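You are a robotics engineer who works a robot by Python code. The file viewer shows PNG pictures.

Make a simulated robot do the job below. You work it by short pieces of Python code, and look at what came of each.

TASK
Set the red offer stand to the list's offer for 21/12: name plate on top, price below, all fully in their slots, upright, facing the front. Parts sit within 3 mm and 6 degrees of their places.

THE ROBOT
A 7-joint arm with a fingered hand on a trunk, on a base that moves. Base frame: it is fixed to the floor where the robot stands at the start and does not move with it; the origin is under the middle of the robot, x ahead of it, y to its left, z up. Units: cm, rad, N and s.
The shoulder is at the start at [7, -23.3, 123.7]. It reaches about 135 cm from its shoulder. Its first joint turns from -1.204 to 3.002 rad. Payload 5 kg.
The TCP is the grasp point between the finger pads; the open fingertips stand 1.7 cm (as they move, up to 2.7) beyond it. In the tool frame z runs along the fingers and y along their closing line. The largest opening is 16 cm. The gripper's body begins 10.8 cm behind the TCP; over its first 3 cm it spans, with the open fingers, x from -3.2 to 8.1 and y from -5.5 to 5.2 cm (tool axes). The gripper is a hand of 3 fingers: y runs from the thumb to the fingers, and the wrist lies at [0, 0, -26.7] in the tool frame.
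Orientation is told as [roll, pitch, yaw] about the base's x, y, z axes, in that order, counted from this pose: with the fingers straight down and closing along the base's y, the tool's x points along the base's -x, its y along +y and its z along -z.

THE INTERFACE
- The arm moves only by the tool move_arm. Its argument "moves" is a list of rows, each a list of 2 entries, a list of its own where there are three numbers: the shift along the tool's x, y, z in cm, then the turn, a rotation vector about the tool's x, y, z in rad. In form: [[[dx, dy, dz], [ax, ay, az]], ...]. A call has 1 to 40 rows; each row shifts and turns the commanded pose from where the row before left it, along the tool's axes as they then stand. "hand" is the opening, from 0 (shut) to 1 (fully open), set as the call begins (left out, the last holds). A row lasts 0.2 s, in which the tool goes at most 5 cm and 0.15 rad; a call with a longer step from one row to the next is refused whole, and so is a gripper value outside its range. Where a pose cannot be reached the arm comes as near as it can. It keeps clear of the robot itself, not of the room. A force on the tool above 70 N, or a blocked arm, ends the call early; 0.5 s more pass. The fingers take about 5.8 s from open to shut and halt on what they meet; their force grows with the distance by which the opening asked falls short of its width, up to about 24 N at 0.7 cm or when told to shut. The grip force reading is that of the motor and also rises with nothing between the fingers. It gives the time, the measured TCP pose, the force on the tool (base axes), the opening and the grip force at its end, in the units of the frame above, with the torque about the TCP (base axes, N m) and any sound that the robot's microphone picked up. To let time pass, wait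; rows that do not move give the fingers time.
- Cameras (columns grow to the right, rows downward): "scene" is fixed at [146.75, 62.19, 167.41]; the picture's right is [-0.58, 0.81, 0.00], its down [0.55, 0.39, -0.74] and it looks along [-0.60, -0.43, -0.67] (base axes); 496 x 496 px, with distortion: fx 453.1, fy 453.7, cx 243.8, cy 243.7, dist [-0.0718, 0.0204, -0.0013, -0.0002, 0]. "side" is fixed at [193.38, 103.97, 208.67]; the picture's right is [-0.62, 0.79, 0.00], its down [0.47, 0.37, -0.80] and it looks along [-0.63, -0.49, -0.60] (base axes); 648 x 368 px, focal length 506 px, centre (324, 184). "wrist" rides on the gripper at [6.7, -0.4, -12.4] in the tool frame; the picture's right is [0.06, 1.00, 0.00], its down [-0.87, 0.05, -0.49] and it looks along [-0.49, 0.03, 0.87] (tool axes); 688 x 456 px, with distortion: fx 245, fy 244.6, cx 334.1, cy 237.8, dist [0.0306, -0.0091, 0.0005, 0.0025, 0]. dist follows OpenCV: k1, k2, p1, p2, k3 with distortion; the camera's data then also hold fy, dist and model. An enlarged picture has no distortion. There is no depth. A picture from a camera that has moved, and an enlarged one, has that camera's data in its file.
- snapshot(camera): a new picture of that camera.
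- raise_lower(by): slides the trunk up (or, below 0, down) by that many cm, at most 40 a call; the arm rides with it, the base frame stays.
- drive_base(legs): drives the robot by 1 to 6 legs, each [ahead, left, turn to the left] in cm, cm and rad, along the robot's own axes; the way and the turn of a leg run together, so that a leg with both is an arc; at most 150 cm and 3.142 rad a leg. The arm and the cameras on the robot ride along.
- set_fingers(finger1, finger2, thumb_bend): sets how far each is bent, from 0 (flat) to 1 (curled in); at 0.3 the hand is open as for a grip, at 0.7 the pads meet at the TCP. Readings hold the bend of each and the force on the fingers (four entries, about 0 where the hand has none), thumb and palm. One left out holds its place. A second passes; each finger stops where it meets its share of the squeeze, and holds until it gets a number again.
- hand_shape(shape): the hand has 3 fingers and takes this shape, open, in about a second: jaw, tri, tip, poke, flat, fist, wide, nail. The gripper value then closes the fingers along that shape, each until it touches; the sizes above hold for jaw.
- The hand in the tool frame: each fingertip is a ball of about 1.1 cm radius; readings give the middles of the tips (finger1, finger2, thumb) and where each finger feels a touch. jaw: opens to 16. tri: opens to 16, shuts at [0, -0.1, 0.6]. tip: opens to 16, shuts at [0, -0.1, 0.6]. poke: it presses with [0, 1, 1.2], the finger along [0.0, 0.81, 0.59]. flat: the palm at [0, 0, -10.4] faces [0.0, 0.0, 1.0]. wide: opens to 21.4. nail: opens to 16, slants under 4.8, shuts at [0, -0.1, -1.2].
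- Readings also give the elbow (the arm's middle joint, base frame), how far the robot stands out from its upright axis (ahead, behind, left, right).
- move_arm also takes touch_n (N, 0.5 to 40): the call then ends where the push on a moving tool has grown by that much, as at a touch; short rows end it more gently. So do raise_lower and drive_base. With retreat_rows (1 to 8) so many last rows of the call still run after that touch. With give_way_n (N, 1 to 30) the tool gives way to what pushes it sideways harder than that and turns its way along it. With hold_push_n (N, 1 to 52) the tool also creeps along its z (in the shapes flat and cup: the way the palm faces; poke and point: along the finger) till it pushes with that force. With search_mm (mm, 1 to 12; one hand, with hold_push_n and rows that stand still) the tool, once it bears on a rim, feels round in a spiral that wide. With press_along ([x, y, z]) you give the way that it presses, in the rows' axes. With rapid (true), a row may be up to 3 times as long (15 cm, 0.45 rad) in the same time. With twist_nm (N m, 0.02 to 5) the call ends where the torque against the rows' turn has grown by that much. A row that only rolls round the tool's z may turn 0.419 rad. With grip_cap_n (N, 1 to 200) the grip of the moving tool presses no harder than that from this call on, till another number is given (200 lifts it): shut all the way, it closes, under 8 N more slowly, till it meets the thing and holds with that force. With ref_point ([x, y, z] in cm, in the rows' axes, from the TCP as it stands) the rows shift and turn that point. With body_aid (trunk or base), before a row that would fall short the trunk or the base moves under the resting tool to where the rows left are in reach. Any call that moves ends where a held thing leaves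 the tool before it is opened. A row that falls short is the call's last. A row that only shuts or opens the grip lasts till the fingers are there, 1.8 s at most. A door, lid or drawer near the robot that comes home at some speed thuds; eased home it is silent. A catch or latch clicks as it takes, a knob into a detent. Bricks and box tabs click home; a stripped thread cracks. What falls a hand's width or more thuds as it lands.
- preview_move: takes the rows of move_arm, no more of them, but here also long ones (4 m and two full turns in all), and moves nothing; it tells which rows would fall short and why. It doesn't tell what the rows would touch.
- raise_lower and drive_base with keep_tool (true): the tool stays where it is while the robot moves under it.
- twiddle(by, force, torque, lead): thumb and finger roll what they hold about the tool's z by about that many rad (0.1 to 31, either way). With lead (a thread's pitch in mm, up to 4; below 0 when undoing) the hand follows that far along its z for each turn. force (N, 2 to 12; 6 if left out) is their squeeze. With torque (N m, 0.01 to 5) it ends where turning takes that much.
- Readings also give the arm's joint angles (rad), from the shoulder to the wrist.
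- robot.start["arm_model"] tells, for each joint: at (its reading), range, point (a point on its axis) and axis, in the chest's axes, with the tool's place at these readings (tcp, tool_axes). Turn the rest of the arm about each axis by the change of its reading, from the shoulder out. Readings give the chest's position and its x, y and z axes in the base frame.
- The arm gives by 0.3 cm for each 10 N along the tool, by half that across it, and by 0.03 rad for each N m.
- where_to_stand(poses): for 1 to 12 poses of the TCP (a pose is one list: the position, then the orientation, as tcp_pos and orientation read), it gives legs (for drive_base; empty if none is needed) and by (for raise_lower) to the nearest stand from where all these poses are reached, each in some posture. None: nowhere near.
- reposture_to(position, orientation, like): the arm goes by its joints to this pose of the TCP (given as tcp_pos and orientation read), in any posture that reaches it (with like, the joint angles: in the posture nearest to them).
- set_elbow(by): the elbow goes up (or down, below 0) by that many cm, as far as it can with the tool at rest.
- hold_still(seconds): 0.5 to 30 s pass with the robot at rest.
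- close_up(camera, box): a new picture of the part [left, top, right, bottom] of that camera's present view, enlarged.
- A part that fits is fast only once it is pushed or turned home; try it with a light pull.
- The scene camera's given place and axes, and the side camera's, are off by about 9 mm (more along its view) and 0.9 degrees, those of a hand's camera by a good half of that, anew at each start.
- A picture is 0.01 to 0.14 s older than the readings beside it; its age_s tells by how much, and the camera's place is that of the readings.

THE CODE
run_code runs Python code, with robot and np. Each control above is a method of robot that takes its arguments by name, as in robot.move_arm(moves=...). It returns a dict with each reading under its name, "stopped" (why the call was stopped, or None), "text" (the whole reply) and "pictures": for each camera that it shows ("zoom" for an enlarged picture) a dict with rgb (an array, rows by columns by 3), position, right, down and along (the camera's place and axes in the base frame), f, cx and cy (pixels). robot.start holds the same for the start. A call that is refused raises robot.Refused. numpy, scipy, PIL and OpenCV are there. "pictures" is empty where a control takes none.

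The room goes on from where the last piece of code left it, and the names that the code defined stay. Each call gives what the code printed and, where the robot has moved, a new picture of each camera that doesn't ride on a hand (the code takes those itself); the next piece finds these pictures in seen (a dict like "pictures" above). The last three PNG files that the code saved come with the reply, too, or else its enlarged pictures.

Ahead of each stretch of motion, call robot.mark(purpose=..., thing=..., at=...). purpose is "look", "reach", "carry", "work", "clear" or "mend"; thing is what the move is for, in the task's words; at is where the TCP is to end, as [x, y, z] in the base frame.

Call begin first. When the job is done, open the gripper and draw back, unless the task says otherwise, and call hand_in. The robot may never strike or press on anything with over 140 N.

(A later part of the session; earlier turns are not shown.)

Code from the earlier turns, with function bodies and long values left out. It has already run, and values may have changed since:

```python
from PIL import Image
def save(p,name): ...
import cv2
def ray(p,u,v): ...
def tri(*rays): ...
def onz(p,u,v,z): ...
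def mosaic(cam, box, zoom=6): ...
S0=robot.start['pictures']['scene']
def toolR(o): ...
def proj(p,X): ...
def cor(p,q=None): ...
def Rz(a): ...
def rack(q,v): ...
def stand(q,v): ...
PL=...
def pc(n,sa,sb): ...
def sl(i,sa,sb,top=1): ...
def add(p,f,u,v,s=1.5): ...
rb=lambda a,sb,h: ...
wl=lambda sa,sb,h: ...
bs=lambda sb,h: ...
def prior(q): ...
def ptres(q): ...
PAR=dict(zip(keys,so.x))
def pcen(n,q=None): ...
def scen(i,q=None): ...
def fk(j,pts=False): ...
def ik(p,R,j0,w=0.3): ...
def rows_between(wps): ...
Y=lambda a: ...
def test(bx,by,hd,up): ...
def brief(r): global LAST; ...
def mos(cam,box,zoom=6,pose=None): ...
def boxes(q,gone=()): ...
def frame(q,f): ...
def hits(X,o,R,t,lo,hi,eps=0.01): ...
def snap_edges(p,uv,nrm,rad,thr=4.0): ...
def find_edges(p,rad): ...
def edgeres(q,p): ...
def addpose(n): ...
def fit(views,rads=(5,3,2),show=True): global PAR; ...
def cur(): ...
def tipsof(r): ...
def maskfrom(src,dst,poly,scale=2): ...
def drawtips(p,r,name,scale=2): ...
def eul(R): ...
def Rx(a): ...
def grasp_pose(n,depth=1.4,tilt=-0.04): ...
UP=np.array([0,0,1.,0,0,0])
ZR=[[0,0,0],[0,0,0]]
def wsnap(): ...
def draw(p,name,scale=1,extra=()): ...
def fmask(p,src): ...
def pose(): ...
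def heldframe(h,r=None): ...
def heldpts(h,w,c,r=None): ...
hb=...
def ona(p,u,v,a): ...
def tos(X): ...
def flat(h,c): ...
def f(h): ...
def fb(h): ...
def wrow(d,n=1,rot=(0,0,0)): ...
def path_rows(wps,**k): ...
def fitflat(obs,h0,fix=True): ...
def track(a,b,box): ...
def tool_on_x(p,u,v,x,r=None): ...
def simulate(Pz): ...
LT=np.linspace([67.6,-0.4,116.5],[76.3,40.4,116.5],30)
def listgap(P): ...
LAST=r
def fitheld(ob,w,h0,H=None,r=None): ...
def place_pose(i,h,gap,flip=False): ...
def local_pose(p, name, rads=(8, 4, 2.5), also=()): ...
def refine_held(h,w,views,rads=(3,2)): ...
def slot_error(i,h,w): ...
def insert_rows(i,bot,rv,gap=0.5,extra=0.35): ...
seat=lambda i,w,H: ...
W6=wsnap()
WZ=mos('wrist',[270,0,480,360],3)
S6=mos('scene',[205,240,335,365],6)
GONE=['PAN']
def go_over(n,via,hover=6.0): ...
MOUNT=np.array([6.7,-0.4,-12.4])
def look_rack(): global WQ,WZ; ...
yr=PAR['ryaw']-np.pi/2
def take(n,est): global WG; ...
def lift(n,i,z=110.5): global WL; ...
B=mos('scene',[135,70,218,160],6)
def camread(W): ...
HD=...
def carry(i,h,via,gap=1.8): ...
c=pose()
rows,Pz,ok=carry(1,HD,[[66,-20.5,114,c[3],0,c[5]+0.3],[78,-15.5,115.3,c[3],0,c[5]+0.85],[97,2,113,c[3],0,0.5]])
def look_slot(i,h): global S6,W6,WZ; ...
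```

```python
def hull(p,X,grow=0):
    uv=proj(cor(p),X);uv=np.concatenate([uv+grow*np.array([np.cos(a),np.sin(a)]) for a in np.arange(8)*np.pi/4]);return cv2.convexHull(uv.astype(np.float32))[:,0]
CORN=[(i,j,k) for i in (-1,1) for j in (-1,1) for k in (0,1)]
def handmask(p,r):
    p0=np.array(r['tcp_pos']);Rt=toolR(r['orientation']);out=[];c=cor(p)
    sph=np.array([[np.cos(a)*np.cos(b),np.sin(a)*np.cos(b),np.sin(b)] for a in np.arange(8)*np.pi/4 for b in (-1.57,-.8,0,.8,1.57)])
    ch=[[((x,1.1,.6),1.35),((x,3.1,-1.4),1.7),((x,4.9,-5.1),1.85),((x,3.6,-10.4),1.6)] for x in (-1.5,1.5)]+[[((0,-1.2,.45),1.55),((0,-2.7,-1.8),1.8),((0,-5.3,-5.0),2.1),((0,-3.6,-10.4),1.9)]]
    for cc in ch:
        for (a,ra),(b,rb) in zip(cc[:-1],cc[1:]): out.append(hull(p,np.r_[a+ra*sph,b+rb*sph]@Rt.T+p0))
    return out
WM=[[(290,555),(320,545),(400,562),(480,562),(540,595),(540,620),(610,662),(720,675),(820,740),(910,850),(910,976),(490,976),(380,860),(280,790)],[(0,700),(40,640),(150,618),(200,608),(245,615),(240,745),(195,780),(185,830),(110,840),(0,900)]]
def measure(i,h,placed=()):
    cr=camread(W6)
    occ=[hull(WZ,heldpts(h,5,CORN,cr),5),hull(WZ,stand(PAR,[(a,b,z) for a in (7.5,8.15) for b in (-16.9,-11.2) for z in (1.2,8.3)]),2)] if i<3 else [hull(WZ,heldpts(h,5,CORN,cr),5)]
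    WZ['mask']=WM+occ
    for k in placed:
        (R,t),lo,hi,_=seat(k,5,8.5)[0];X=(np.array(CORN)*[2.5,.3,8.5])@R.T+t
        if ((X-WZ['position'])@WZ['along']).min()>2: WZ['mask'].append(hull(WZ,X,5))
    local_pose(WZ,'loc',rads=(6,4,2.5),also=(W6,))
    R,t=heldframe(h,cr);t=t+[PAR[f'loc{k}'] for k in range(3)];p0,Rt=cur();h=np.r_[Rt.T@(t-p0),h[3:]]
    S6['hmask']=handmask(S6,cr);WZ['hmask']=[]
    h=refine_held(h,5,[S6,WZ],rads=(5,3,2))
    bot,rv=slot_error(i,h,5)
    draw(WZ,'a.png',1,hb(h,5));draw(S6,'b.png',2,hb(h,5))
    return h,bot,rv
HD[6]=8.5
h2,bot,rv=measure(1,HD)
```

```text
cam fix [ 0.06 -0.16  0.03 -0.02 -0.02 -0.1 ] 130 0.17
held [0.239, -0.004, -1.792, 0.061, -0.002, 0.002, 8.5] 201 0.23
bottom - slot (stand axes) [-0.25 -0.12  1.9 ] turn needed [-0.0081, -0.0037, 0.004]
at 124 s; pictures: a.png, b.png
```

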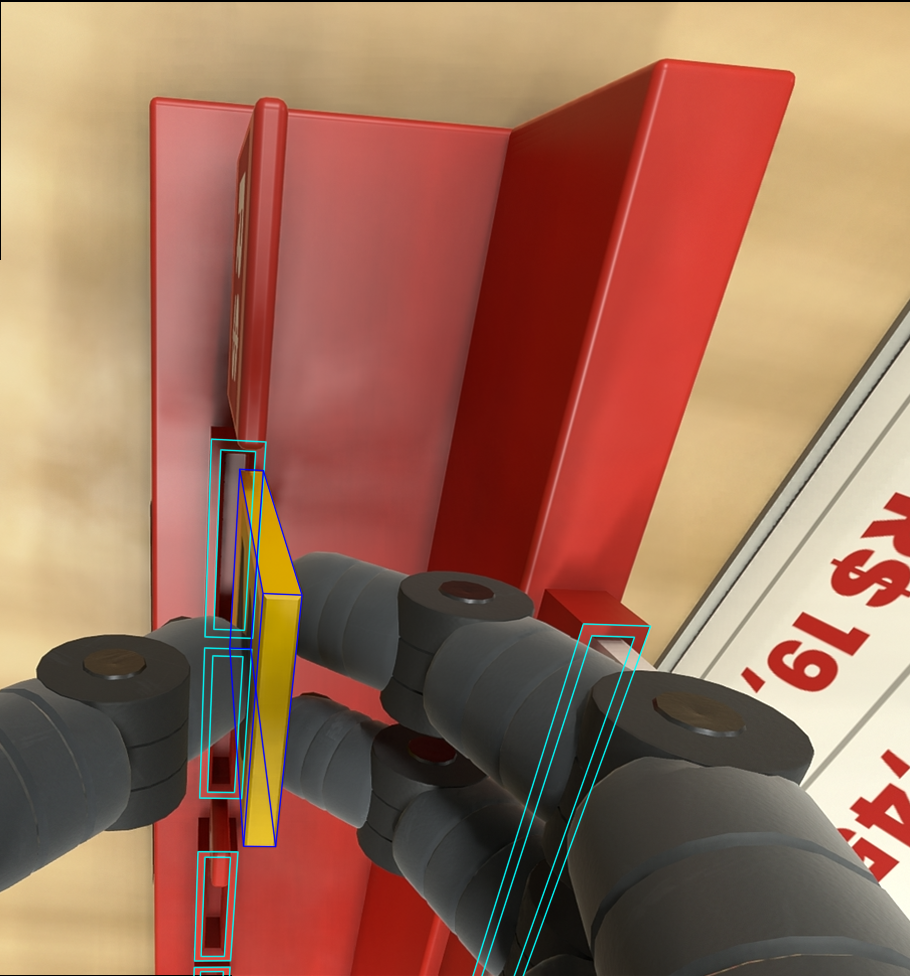

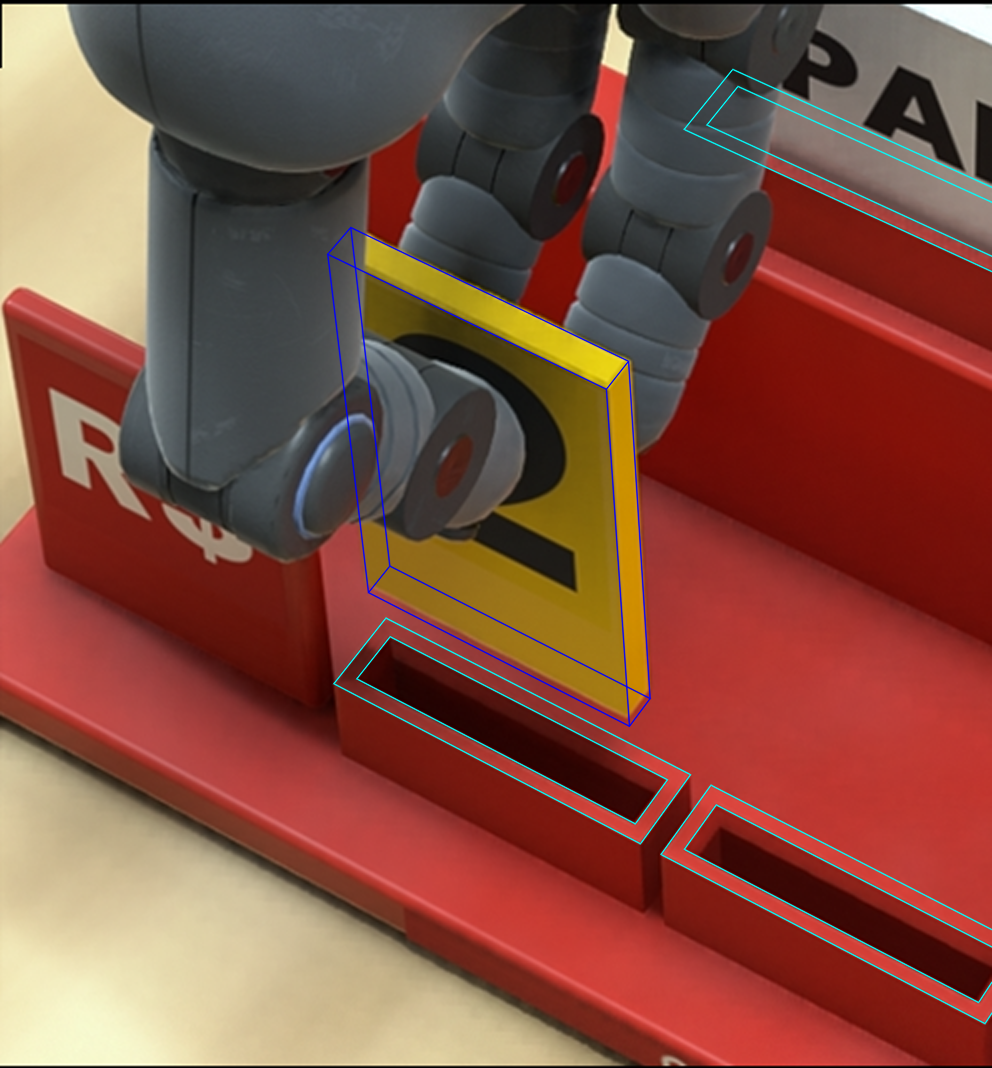

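```python
def insert(i,h,bot,rv):
    global W6,WZ,S6
    rows,zend=insert_rows(i,bot,rv);print('expect z',zend)
    brief(robot.move_arm(moves=rows,touch_n=3))
    check(i)
def check(i):
    global W6,WZ,S6
    W6=wsnap();W6['use']='s';WZ=mos('wrist',[250,0,560,330],3);WZ['use']='s'
    (R,t),lo,hi,_=seat(i,5,8.5)[0]
    WZ['mask']=WM+[hull(WZ,(np.array(CORN)*[2.5,.3,6.5])@R.T+t,5)]
    local_pose(WZ,'loc',rads=(6,4,2.5),also=(W6,))
    u,v=proj(cor(S0),scen(i)+[0,0,4])[0];S6=mos('scene',[u-41,v-48,u+41,v+40],6);S6['use']='s'
    draw(WZ,'a.png',1,seat(i,5,8.5));draw(S6,'b.png',2,seat(i,5,8.5)+seat(0,16,6.8))
insert(1,h2,bot,rv)
```

```text
expect z 98.34632294726863
{'time': 127.3, 'stopped': "stopped in row 16: the force on the tool changed by as much as was asked; the commanded pose now lies on the row's line, as far along as the tool got", 'tcp_pos': [107.57, 28.95, 98.3], 'orientation': [0.058, 0.004, 1.645], 'wrist_force': [-1.0, 0.5, 1.0], 'wrist_torque': [0.04, 0.03, -0.02], 'opening': 0.21, 'grip_force': 18.2, 'finger forces': [8.4, 9.1, 0.0, 0.0, 17.1, 0.1], 'fingertips': [[1.53, 0.98, 0.64], [-1.5, 1.0, 0.6], [-0.04, -1.27, 0.48]], 'joint angles': [1.74, -0.017, -2.203, 1.077, -1.121, 0.468, -0.881], 'elbow': [71.24, 14.93, 150.59], 'robot x, y, heading': [19.59, 55.69, -0.369], 'chest position': [20.15, 55.21, 143.45]}
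['touch: [[1.49, 0.13, 0.57], [-1.45, 0.23, 0.53], [-0.03, -0.47, 0.44]]', "joints allow a turn about the tool's z of: [4.014, -2.269]", "stopped in row 16: the force on the tool changed by as much as was asked; the commanded pose now lies on the row's line, as far along as the tool got"]
cam fix [ 0.11 -0.13 -0.02 -0.02 -0.01 -0.39] 70 0.32
at 127 s; pictures: scene, side, a.png, b.png
```

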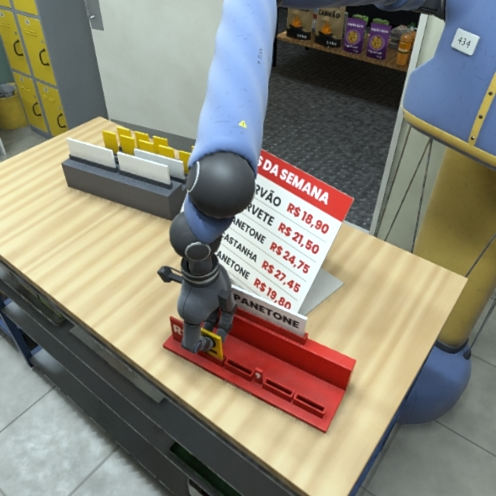

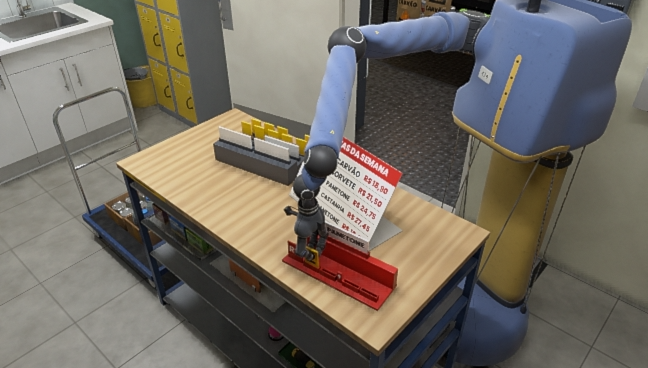

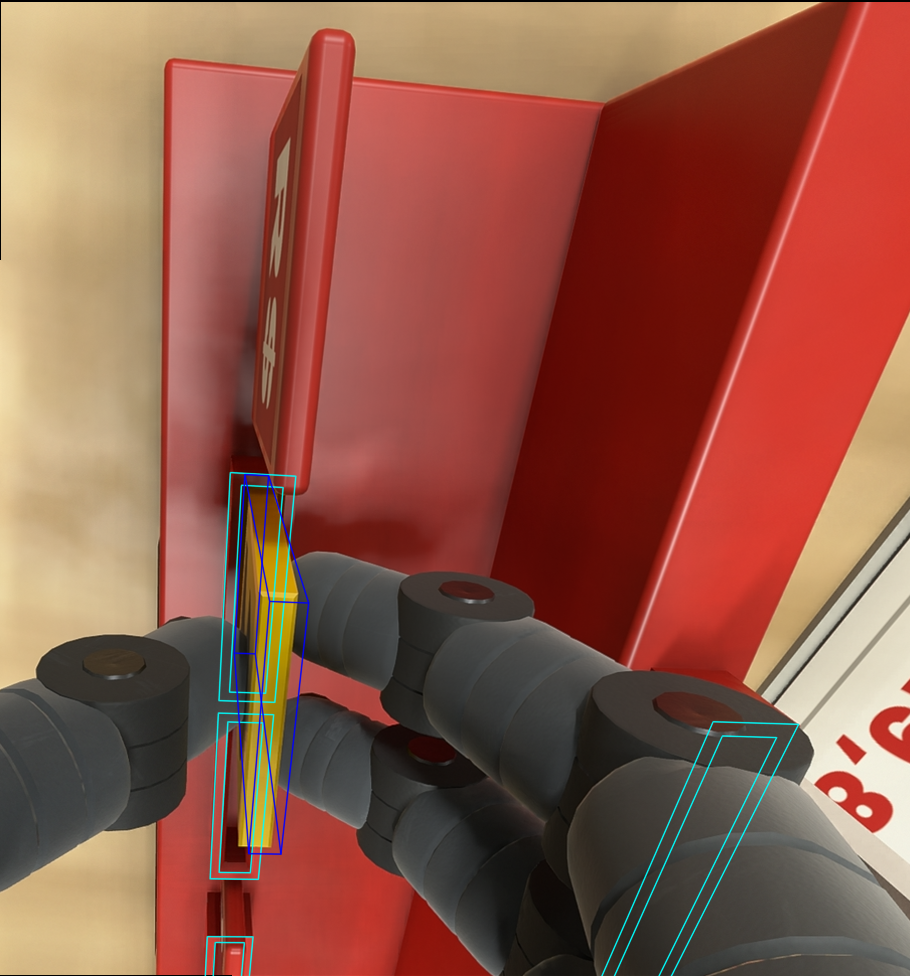

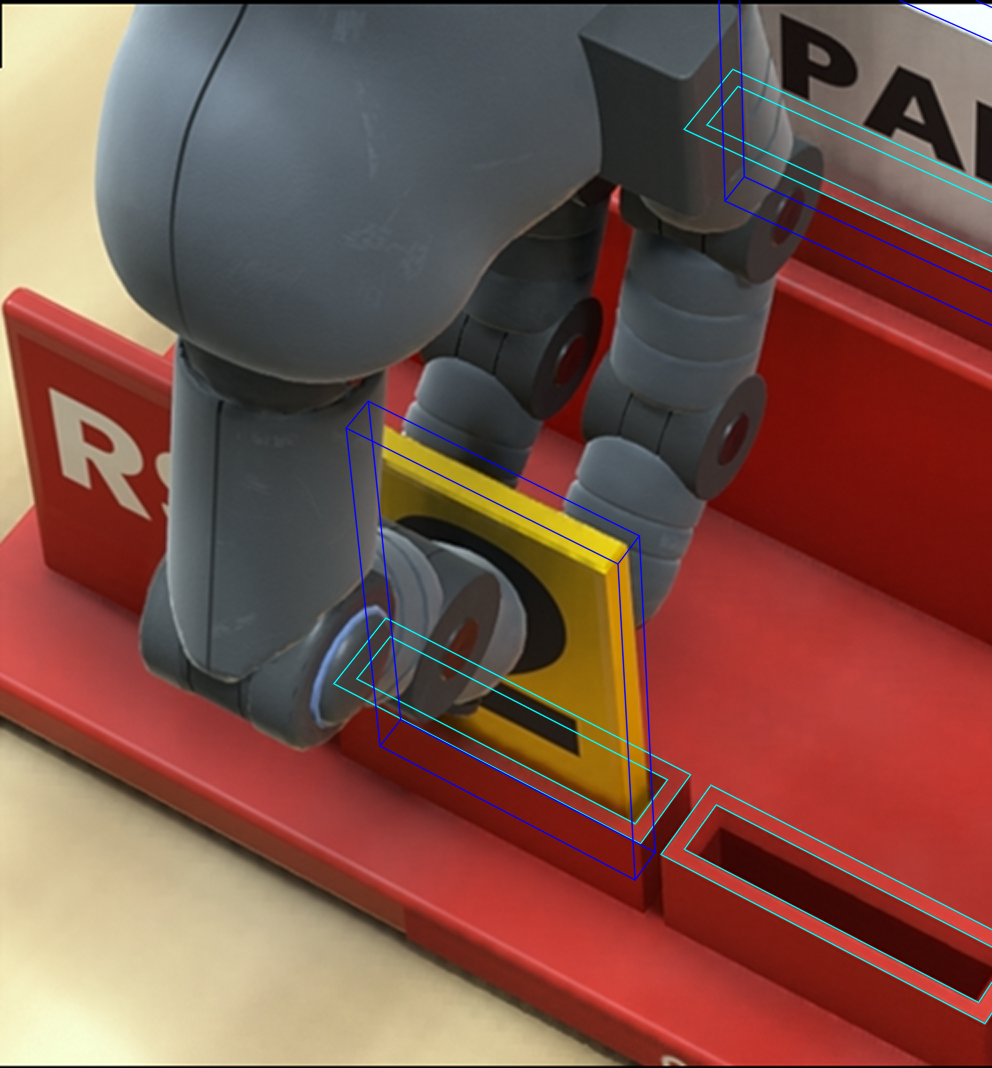

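```python
def release(n,i,da=0.0):
    if abs(da)>0.05: brief(robot.move_arm(moves=wrow(Rz(PAR['syaw'])@[da,0,0],1)))
    c=pose();robot.mark(purpose='clear',thing=f'price digit {n}',at=[float(c[0]),float(c[1]),104.5])
    r=robot.move_arm(moves=[ZR],hand=0.115);brief(r)
    g=pose();g[2]=104.5
    rows,Pz=path_rows([g],vmax=2,acc=0.6);brief(robot.move_arm(moves=rows))
    check(i)
release('2',1,-0.13)
```

```text
{'time': 128.4, 'stopped': None, 'tcp_pos': [107.42, 29.05, 98.22], 'orientation': [0.057, 0.004, 1.645], 'wrist_force': [1.4, 1.1, 0.4], 'wrist_torque': [0.02, -0.01, 0.03], 'opening': 0.21, 'grip_force': 17.5, 'finger forces': [8.3, 8.9, 0.1, 0.0, 17.4, 0.0], 'fingertips': [[1.53, 0.98, 0.64], [-1.5, 1.0, 0.6], [-0.04, -1.27, 0.48]], 'joint angles': [1.742, -0.012, -2.199, 1.087, -1.119, 0.463, -0.876], 'elbow': [71.17, 14.63, 150.89], 'robot x, y, heading': [19.59, 55.69, -0.369], 'chest position': [20.16, 55.21, 143.45]}
['touch: [[1.55, 0.15, 0.62], [-1.49, 0.16, 0.55], [-0.03, -0.32, 0.55]]', "joints allow a turn about the tool's z of: [4.014, -2.269]"]
{'time': 129.6, 'stopped': None, 'tcp_pos': [107.41, 29.03, 98.23], 'orientation': [0.058, 0.004, 1.645], 'wrist_force': [0.3, 0.1, 0.2], 'wrist_torque': [0.01, 0.0, -0.01], 'opening': 1.79, 'grip_force': 0.0, 'finger forces': [0.0, 0.0, 0.1, 0.1, 0.0, 0.0], 'fingertips': [[1.49, 1.98, 0.66], [-1.52, 2.07, 0.61], [0.0, -2.11, 0.46]], 'joint angles': [1.742, -0.014, -2.199, 1.087, -1.119, 0.463, -0.876], 'elbow': [71.24, 14.45, 150.87], 'robot x, y, heading': [19.59, 55.69, -0.369], 'chest position': [20.15, 55.2, 143.45]}
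['mean force: [0.03, 0.21, 0.07]', "joints allow a turn about the tool's z of: [4.014, -2.269]"]
{'time': 131.3, 'stopped': None, 'tcp_pos': [107.43, 28.93, 104.5], 'orientation': [0.057, 0.004, 1.645], 'wrist_force': [0.1, 0.0, -0.1], 'wrist_torque': [0.0, 0.0, -0.01], 'opening': 1.8, 'grip_force': 0.0, 'finger forces': [0.0, 0.1, 0.1, 0.1, 0.1, 0.0], 'fingertips': [[1.47, 2.02, 0.72], [-1.52, 2.07, 0.61], [0.0, -2.11, 0.46]], 'joint angles': [1.812, 0.002, -2.171, 1.121, -1.169, 0.499, -0.883], 'elbow': [70.34, 14.41, 154.61], 'robot x, y, heading': [19.59, 55.69, -0.369], 'chest position': [20.15, 55.2, 143.45]}
["joints allow a turn about the tool's z of: [4.014, -2.443]"]
cam fix [ 0.05 -0.08  0.04  0.05 -0.03 -0.12] 132 0.22
at 131 s; pictures: scene, side, a.png, b.png
```

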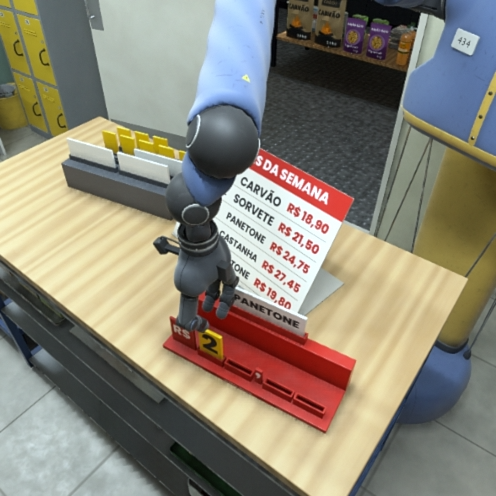

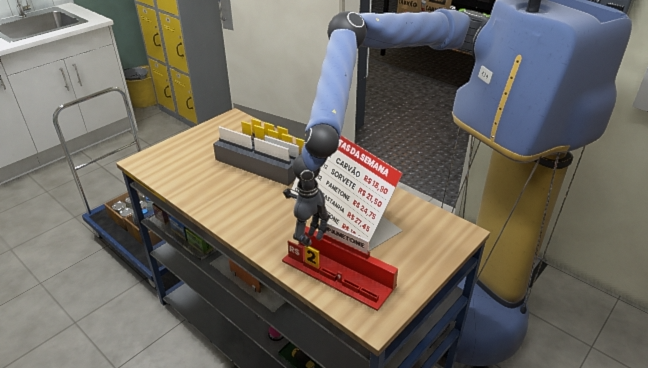

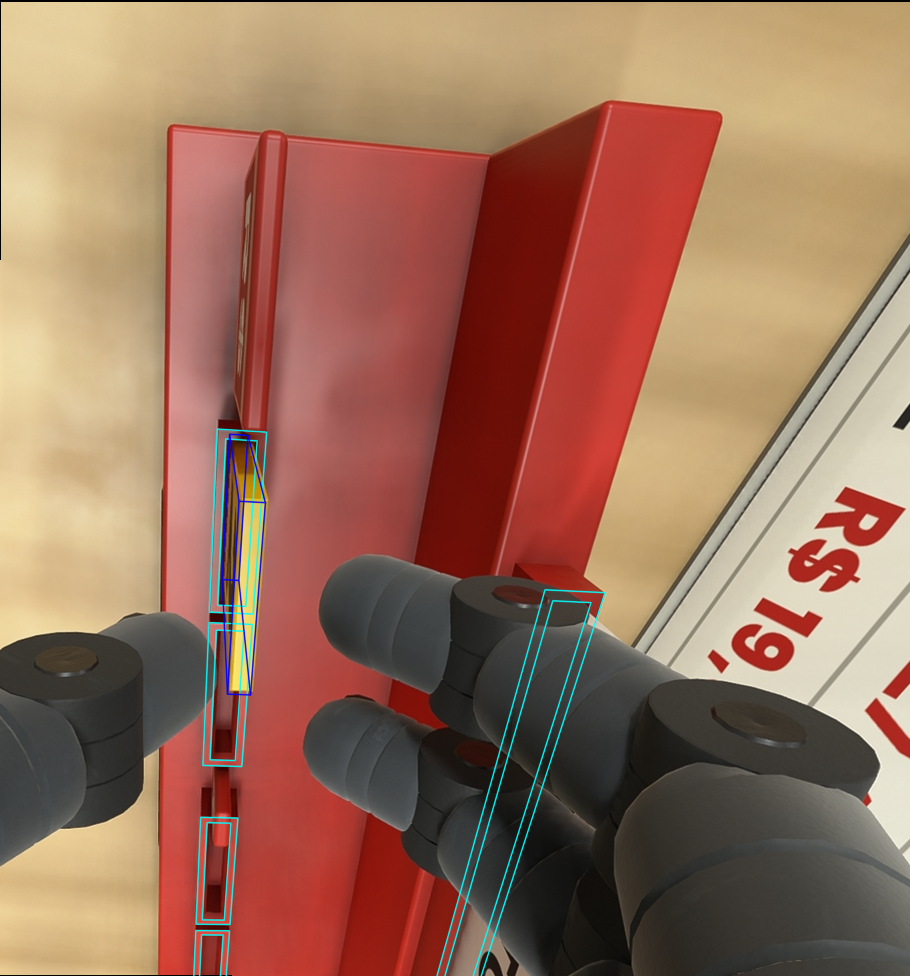

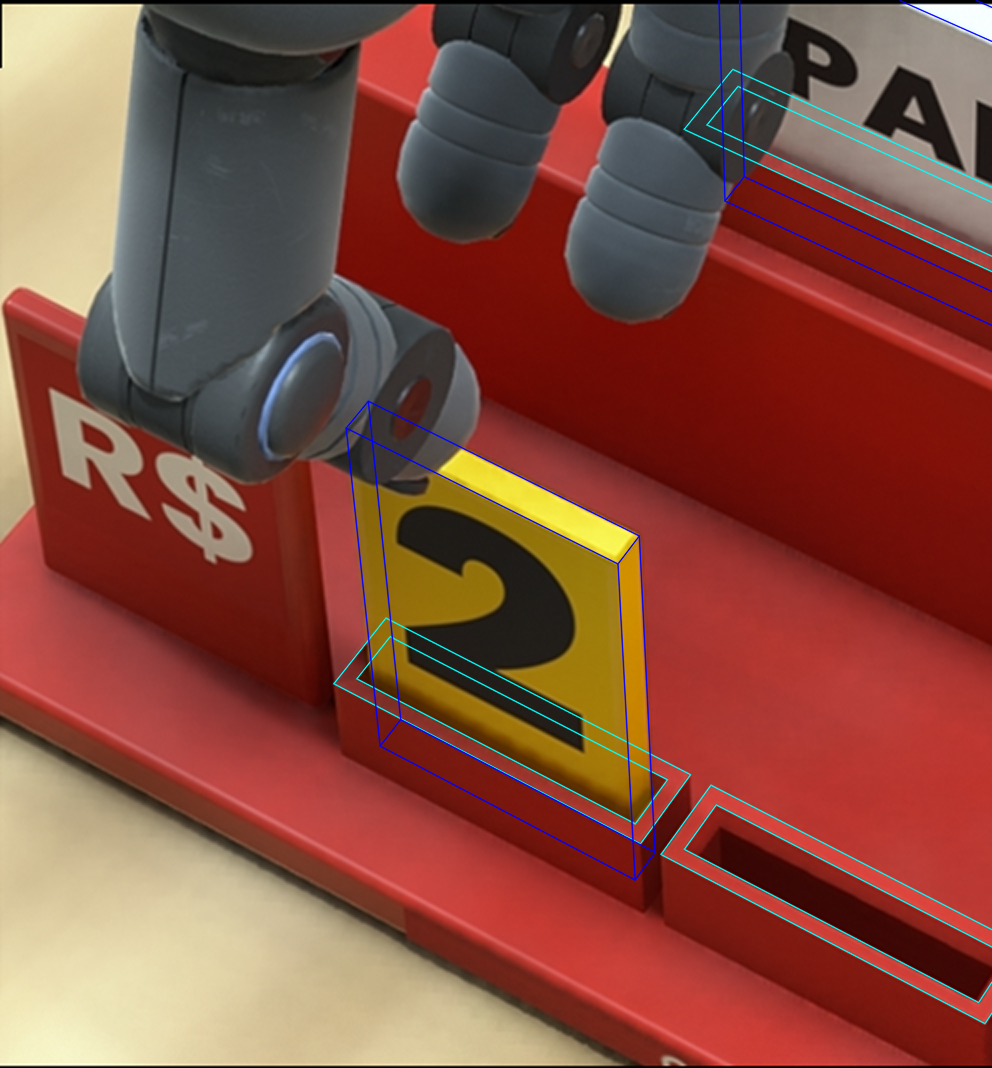

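```python
c=pose()
if go_over('4',[[c[0]-0.6,c[1]-6,109,0.05,0,c[5]-0.2],[95,-2,112,0.04,0,0.35],[76,-25,111.5,0.03,0,-0.8],[62.5,-34.7,108.3,0.03,0,yr+0.06]]): est=look_rack()
```

```text
27 every row is in reach
fingertips at the last pose, as now bent (base frame): [[60.8, -33.9, 97.1], [61.2, -36.9, 97.1], [56.9, -36.0, 97.1]]
gap to list 32.2 23.2
{'time': 137.7, 'stopped': None, 'tcp_pos': [58.79, -35.84, 103.72], 'orientation': [0.027, 0.003, -1.429], 'wrist_force': [-0.1, 0.3, 0.6], 'wrist_torque': [-0.01, 0.03, 0.03], 'opening': 1.8, 'grip_force': 0.1, 'finger forces': [0.0, 0.0, 0.0, 0.1, 0.0, 0.0], 'fingertips': [[1.47, 2.02, 0.72], [-1.52, 2.07, 0.61], [0.0, -2.11, 0.46]], 'joint angles': [1.955, 1.26, -2.162, 1.546, -1.321, 0.124, 1.328], 'elbow': [17.12, -24.78, 149.05], 'robot x, y, heading': [19.59, 55.69, -0.369], 'chest position': [19.79, 54.52, 143.51]}
["joints allow a turn about the tool's z of: [1.745, -4.363]"]
cam fix [-0.14  0.12 -0.16  0.23 -0.08  0.18] 373 0.47
tcp read [ 58.79 -35.84 103.72] by camera [ 58.73 -35.74 103.56]
at 138 s; pictures: scene, side, a.png
```

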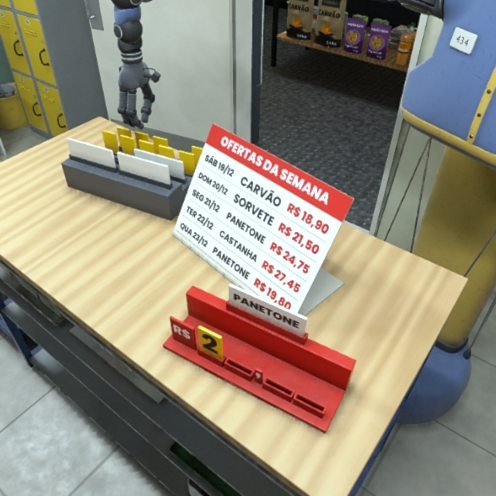

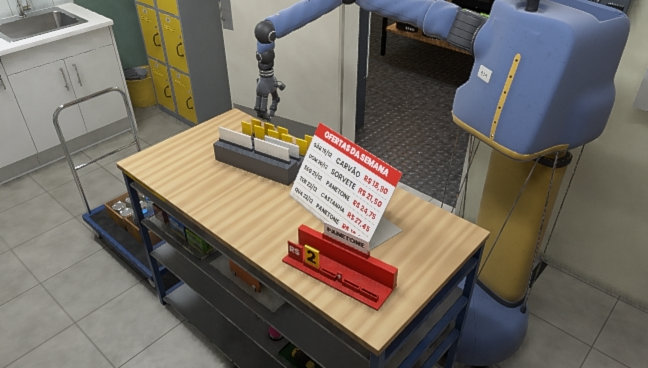

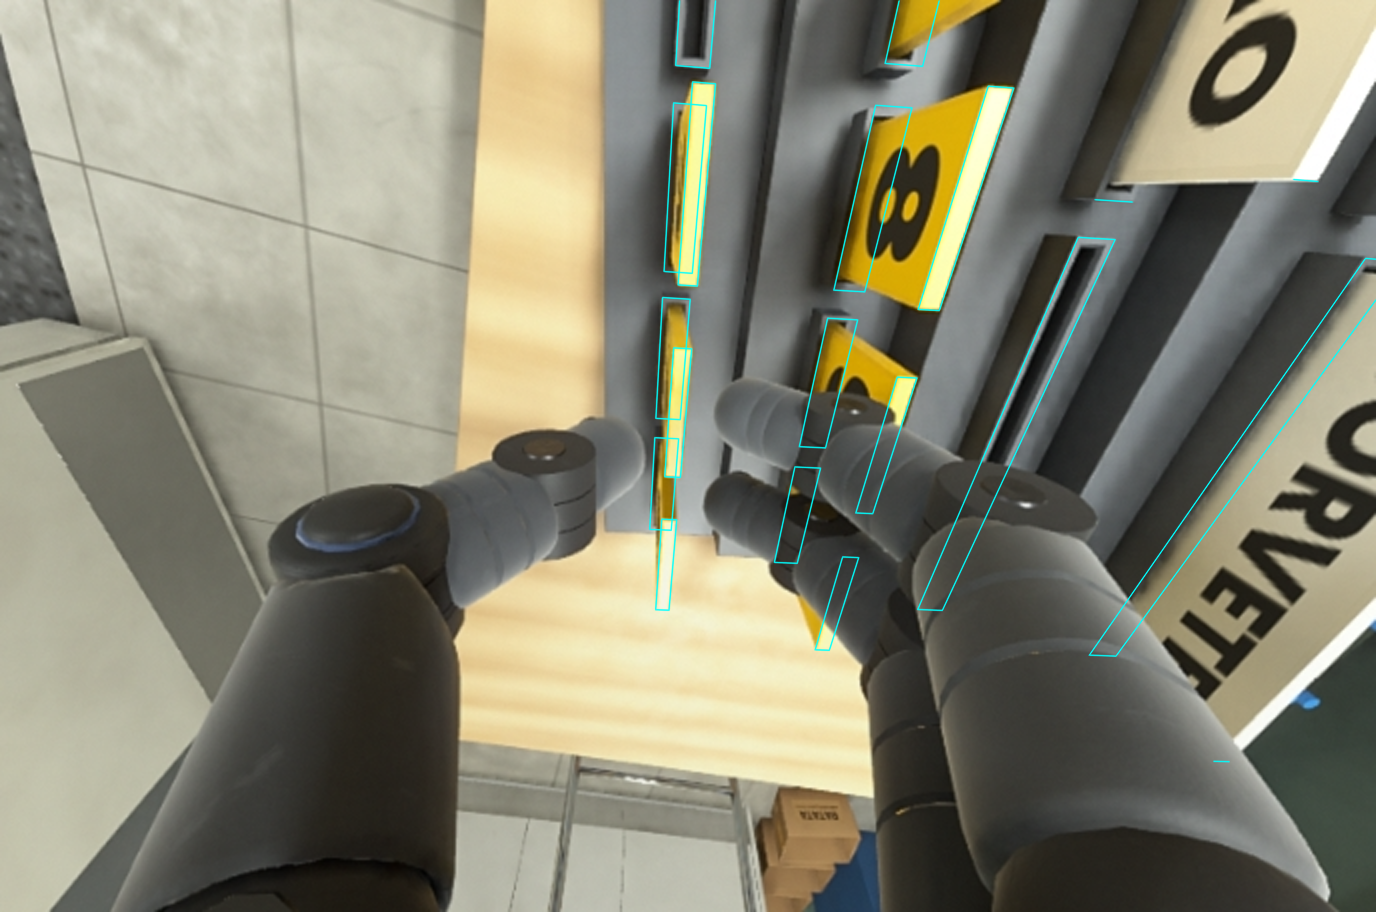

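```python
def read_faces(ns,name):
    Z=mos('wrist',[300,30,380,320],6,'loc');c=cor(Z);out=[]
    for n in ns:
        a=pc(n,-1,1)(PAR);b=pc(n,-1,-1)(PAR)
        X=np.array([a,b,b-[0,0,7],a-[0,0,7]]);Hm=cv2.getPerspectiveTransform(proj(c,X).astype(np.float32),np.float32([[20,40],[170,40],[170,250],[20,250]]))
        out.append(cv2.warpPerspective(Z['rgb'],Hm,(190,300),flags=cv2.INTER_CUBIC))
    Image.fromarray(np.hstack(out)).save(name)
read_faces('345','a.png')
```

```text
at 138 s; pictures: a.png
```

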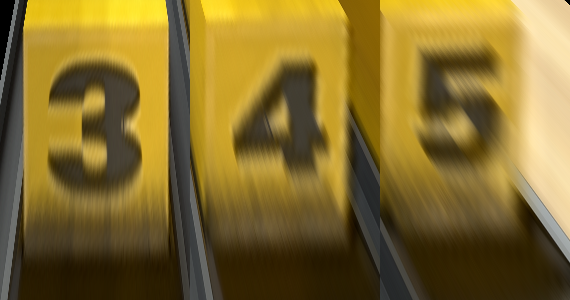

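```python
def inhand(h):
    Z=mos('wrist',[290,140,400,300],4);cr=camread(WL);R,t=heldframe(h,cr);p0,Rt=cur()
    draw(WL,'a.png',2,[((R,t),[-2.5,-.3,0],[2.5,.3,8.5],'held')]);Z['use']='';draw(Z,'b.png',1.5,[((R,t),[-2.5,-.3,0],[2.5,.3,8.5],'held')])
if take('4',est):
    lift('4',2);inhand(HD)
```

```text
{'time': 139.4, 'stopped': None, 'tcp_pos': [59.17, -35.84, 97.79], 'orientation': [0.032, -0.002, -1.425], 'wrist_force': [-0.2, -0.1, 0.0], 'wrist_torque': [0.01, -0.02, 0.01], 'opening': 1.8, 'grip_force': 0.1, 'finger forces': [0.0, 0.0, 0.1, 0.0, 0.0, 0.1], 'fingertips': [[1.47, 2.02, 0.72], [-1.52, 2.07, 0.61], [0.0, -2.11, 0.46]], 'joint angles': [1.88, 1.237, -2.199, 1.524, -1.206, 0.113, 1.335], 'elbow': [18.49, -24.72, 147.74], 'robot x, y, heading': [19.59, 55.69, -0.369], 'chest position': [19.89, 54.64, 143.25]}
["joints allow a turn about the tool's z of: [1.745, -4.363]"]
{'time': 140.6, 'stopped': None, 'tcp_pos': [59.16, -35.85, 97.76], 'orientation': [0.032, -0.002, -1.425], 'wrist_force': [0.3, -0.1, -0.6], 'wrist_torque': [0.02, -0.02, -0.03], 'opening': 0.39, 'grip_force': 18.3, 'finger forces': [7.8, 7.2, 0.0, 0.0, 15.1, 0.0], 'fingertips': [[1.54, 1.02, 0.59], [-1.44, 1.18, 0.54], [0.0, -1.15, 0.39]], 'joint angles': [1.88, 1.237, -2.199, 1.524, -1.206, 0.113, 1.335], 'elbow': [18.49, -24.72, 147.74], 'robot x, y, heading': [19.59, 55.69, -0.369], 'chest position': [19.89, 54.63, 143.25]}
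['mean force: [0.21, 0.03, 0.29]', 'touch: [[1.49, 0.14, 0.49], [-1.49, 0.25, 0.48], [0.04, -0.32, 0.51]]', "joints allow a turn about the tool's z of: [1.745, -4.363]"]
{'time': 143.0, 'stopped': None, 'tcp_pos': [59.07, -35.95, 110.47], 'orientation': [0.034, -0.002, -1.425], 'wrist_force': [-0.8, 0.0, 0.2], 'wrist_torque': [0.01, 0.02, -0.02], 'opening': 0.3, 'grip_force': 18.6, 'finger forces': [8.7, 7.4, 0.0, 0.1, 16.1, 0.0], 'fingertips': [[1.54, 1.02, 0.59], [-1.46, 1.14, 0.58], [0.0, -1.15, 0.39]], 'joint angles': [2.047, 1.262, -2.133, 1.548, -1.435, 0.141, 1.318], 'elbow': [16.56, -24.71, 150.95], 'robot x, y, heading': [19.59, 55.69, -0.369], 'chest position': [19.69, 54.53, 143.49]}
['touch: [[1.52, 0.21, 0.45], [-1.58, 0.3, 0.53], [-0.02, -0.32, 0.44]]', "joints allow a turn about the tool's z of: [1.571, -4.363]"]
at 143 s; pictures: scene, side, a.png, b.png
```

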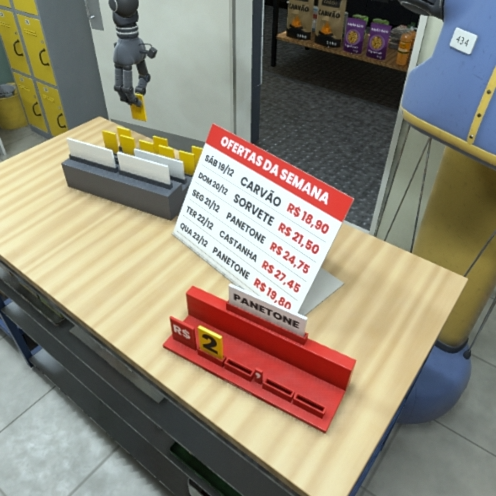

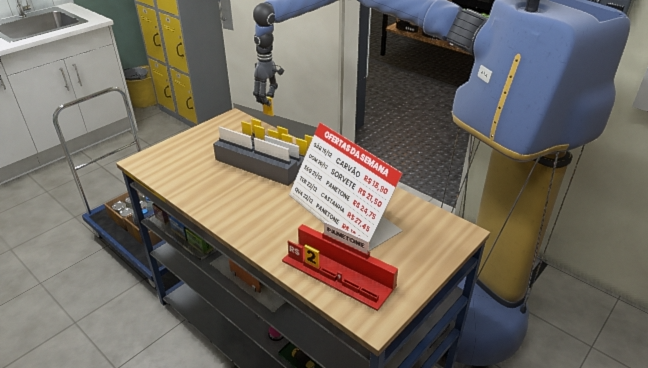

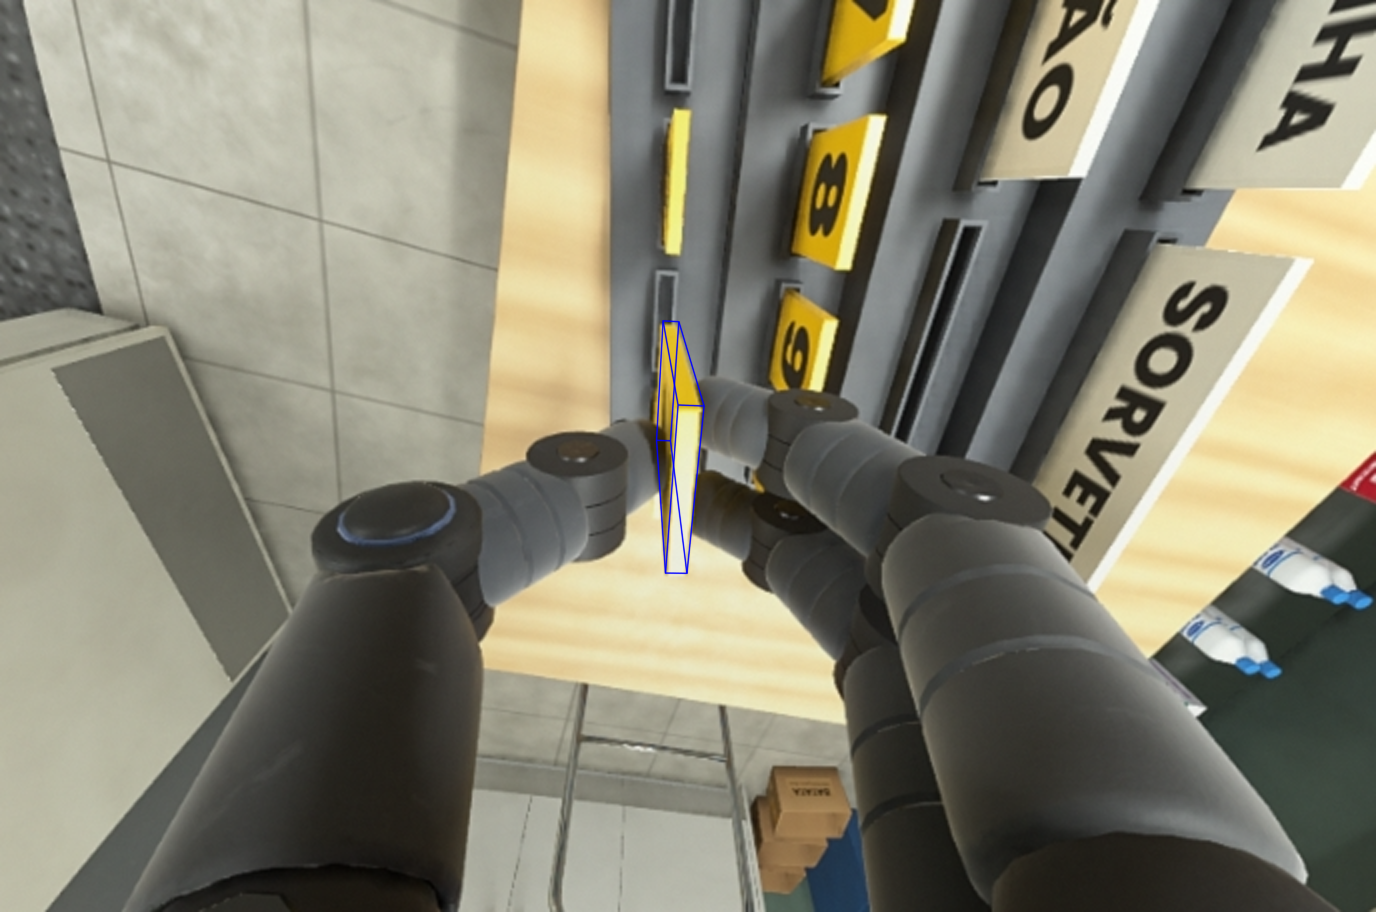

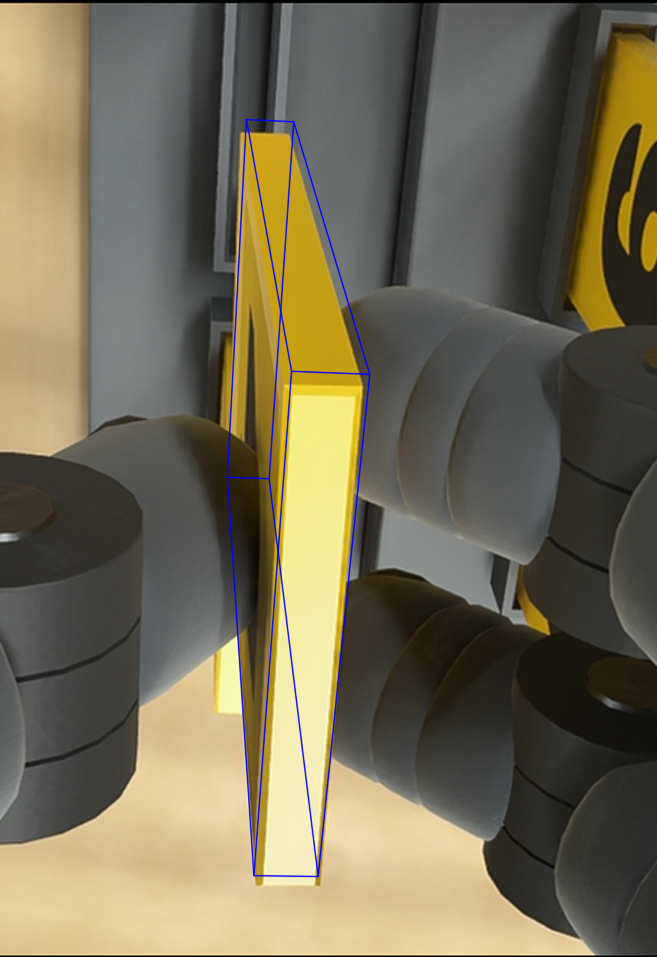

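```python
def carry(i,h,via,gap=1.8):
    g=place_pose(i,h,gap);print(g)
    top=np.r_[g[:2],109,g[3:]]
    wps=via+[[g[0]-0.1,g[1]-4,111.3,g[3],g[4],g[5]-0.1],top]
    for vm in np.arange(3.0,4.7,0.1):
        rows,Pz=path_rows(wps,vmax=vm,wmax=vm*0.036,acc=0.7)
        if len(rows)<=40: break
    pv=robot.preview_move(moves=rows+[[[0,0,11],[0,0,0]]])['text'];print(len(rows),vm,pv)
    gl=min(listgap(P) for j,P,e in simulate(Pz));gh=np.linalg.norm(Pz[:,None,:2]-LT[None,:,:2],axis=2).min()
    cl=min([p[2]-6.8-pcen(n)[2] for p in Pz[1:] for n in PL if n not in GONE and abs((Rz(PAR['ryaw']).T@(p[:3]-pcen(n)))[0])<3.5 and abs((Rz(PAR['ryaw']).T@(p[:3]-pcen(n)))[1])<12])
    print('gaps',gl.round(1),gh.round(1),round(cl,1))
    if not(pv.startswith('every') and gl>12 and gh>13 and cl>1.8): return False
    r=robot.move_arm(moves=rows);brief(r)
    if r['stopped'] or np.linalg.norm(pose()[:3]-top[:3])>0.8: return False
    rows,Pz=path_rows([g+UP*4.5,g],vmax=1.6,acc=0.5)
    r=robot.move_arm(moves=rows);brief(r);return not r['stopped']
HD=np.array([0.03,0.04,-1.77,0.06,0,0,8.5])
c=pose()
if carry(2,HD,[[67,-32,114,c[3],0,c[5]+0.25],[78,-24,115.3,c[3],0,c[5]+0.7],[99,5,113.5,0.04,0,0.55]]):
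    look_slot(2,HD);h4,bot,rv=measure(2,HD,placed=(1,))
```

```text
[107.13  35.18 102.14   0.06   0.     1.64]
35 3.0 every row is in reach
fingertips at the last pose, as now bent (base frame): [[105.4, 33.8, 97.4], [105.1, 36.8, 97.4], [107.5, 35.4, 97.5]]
gaps 34.8 23.8 3.1
{'time': 150.5, 'stopped': None, 'tcp_pos': [107.15, 35.45, 108.96], 'orientation': [0.061, -0.003, 1.642], 'wrist_force': [-0.6, -0.1, 1.0], 'wrist_torque': [0.04, -0.02, 0.01], 'opening': 0.27, 'grip_force': 17.7, 'finger forces': [8.5, 7.6, 0.1, 0.0, 16.1, 0.0], 'fingertips': [[1.54, 1.02, 0.59], [-1.46, 1.14, 0.58], [0.0, -1.15, 0.39]], 'joint angles': [1.913, -0.082, -2.238, 1.166, -1.086, 0.618, -0.747], 'elbow': [70.05, 19.33, 160.21], 'robot x, y, heading': [19.59, 55.69, -0.369], 'chest position': [20.43, 55.11, 143.54]}
['touch: [[1.47, 0.11, 0.52], [-1.54, 0.37, 0.45], [-0.01, -0.31, 0.55]]', "joints allow a turn about the tool's z of: [3.84, -2.443]"]
{'time': 152.9, 'stopped': None, 'tcp_pos': [107.07, 35.02, 101.93], 'orientation': [0.056, 0.002, 1.64], 'wrist_force': [0.2, 0.7, -1.1], 'wrist_torque': [-0.02, 0.0, 0.03], 'opening': 0.29, 'grip_force': 17.8, 'finger forces': [8.3, 8.0, 0.1, 0.1, 16.3, 0.1], 'fingertips': [[1.54, 1.02, 0.59], [-1.46, 1.14, 0.58], [0.0, -1.15, 0.39]], 'joint angles': [1.805, -0.073, -2.206, 1.133, -1.101, 0.513, -0.775], 'elbow': [71.53, 18.08, 154.29], 'robot x, y, heading': [19.59, 55.69, -0.369], 'chest position': [20.4, 55.1, 143.54]}
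['touch: [[1.51, 0.27, 0.63], [-1.53, 0.28, 0.55], [-0.04, -0.31, 0.52]]', "joints allow a turn about the tool's z of: [4.014, -2.443]"]
cam fix [ 0.09  0.02 -0.04  0.26 -0.04 -0.09] 145 0.32
held [0.08, -0.04, -1.894, 0.057, 0.001, -0.016, 8.5] 180 0.32
bottom - slot (stand axes) [ 0.02 -0.22  1.71] turn needed [0.0028, 0.0011, -0.0163]
at 153 s; pictures: scene, side, a.png, b.png
```

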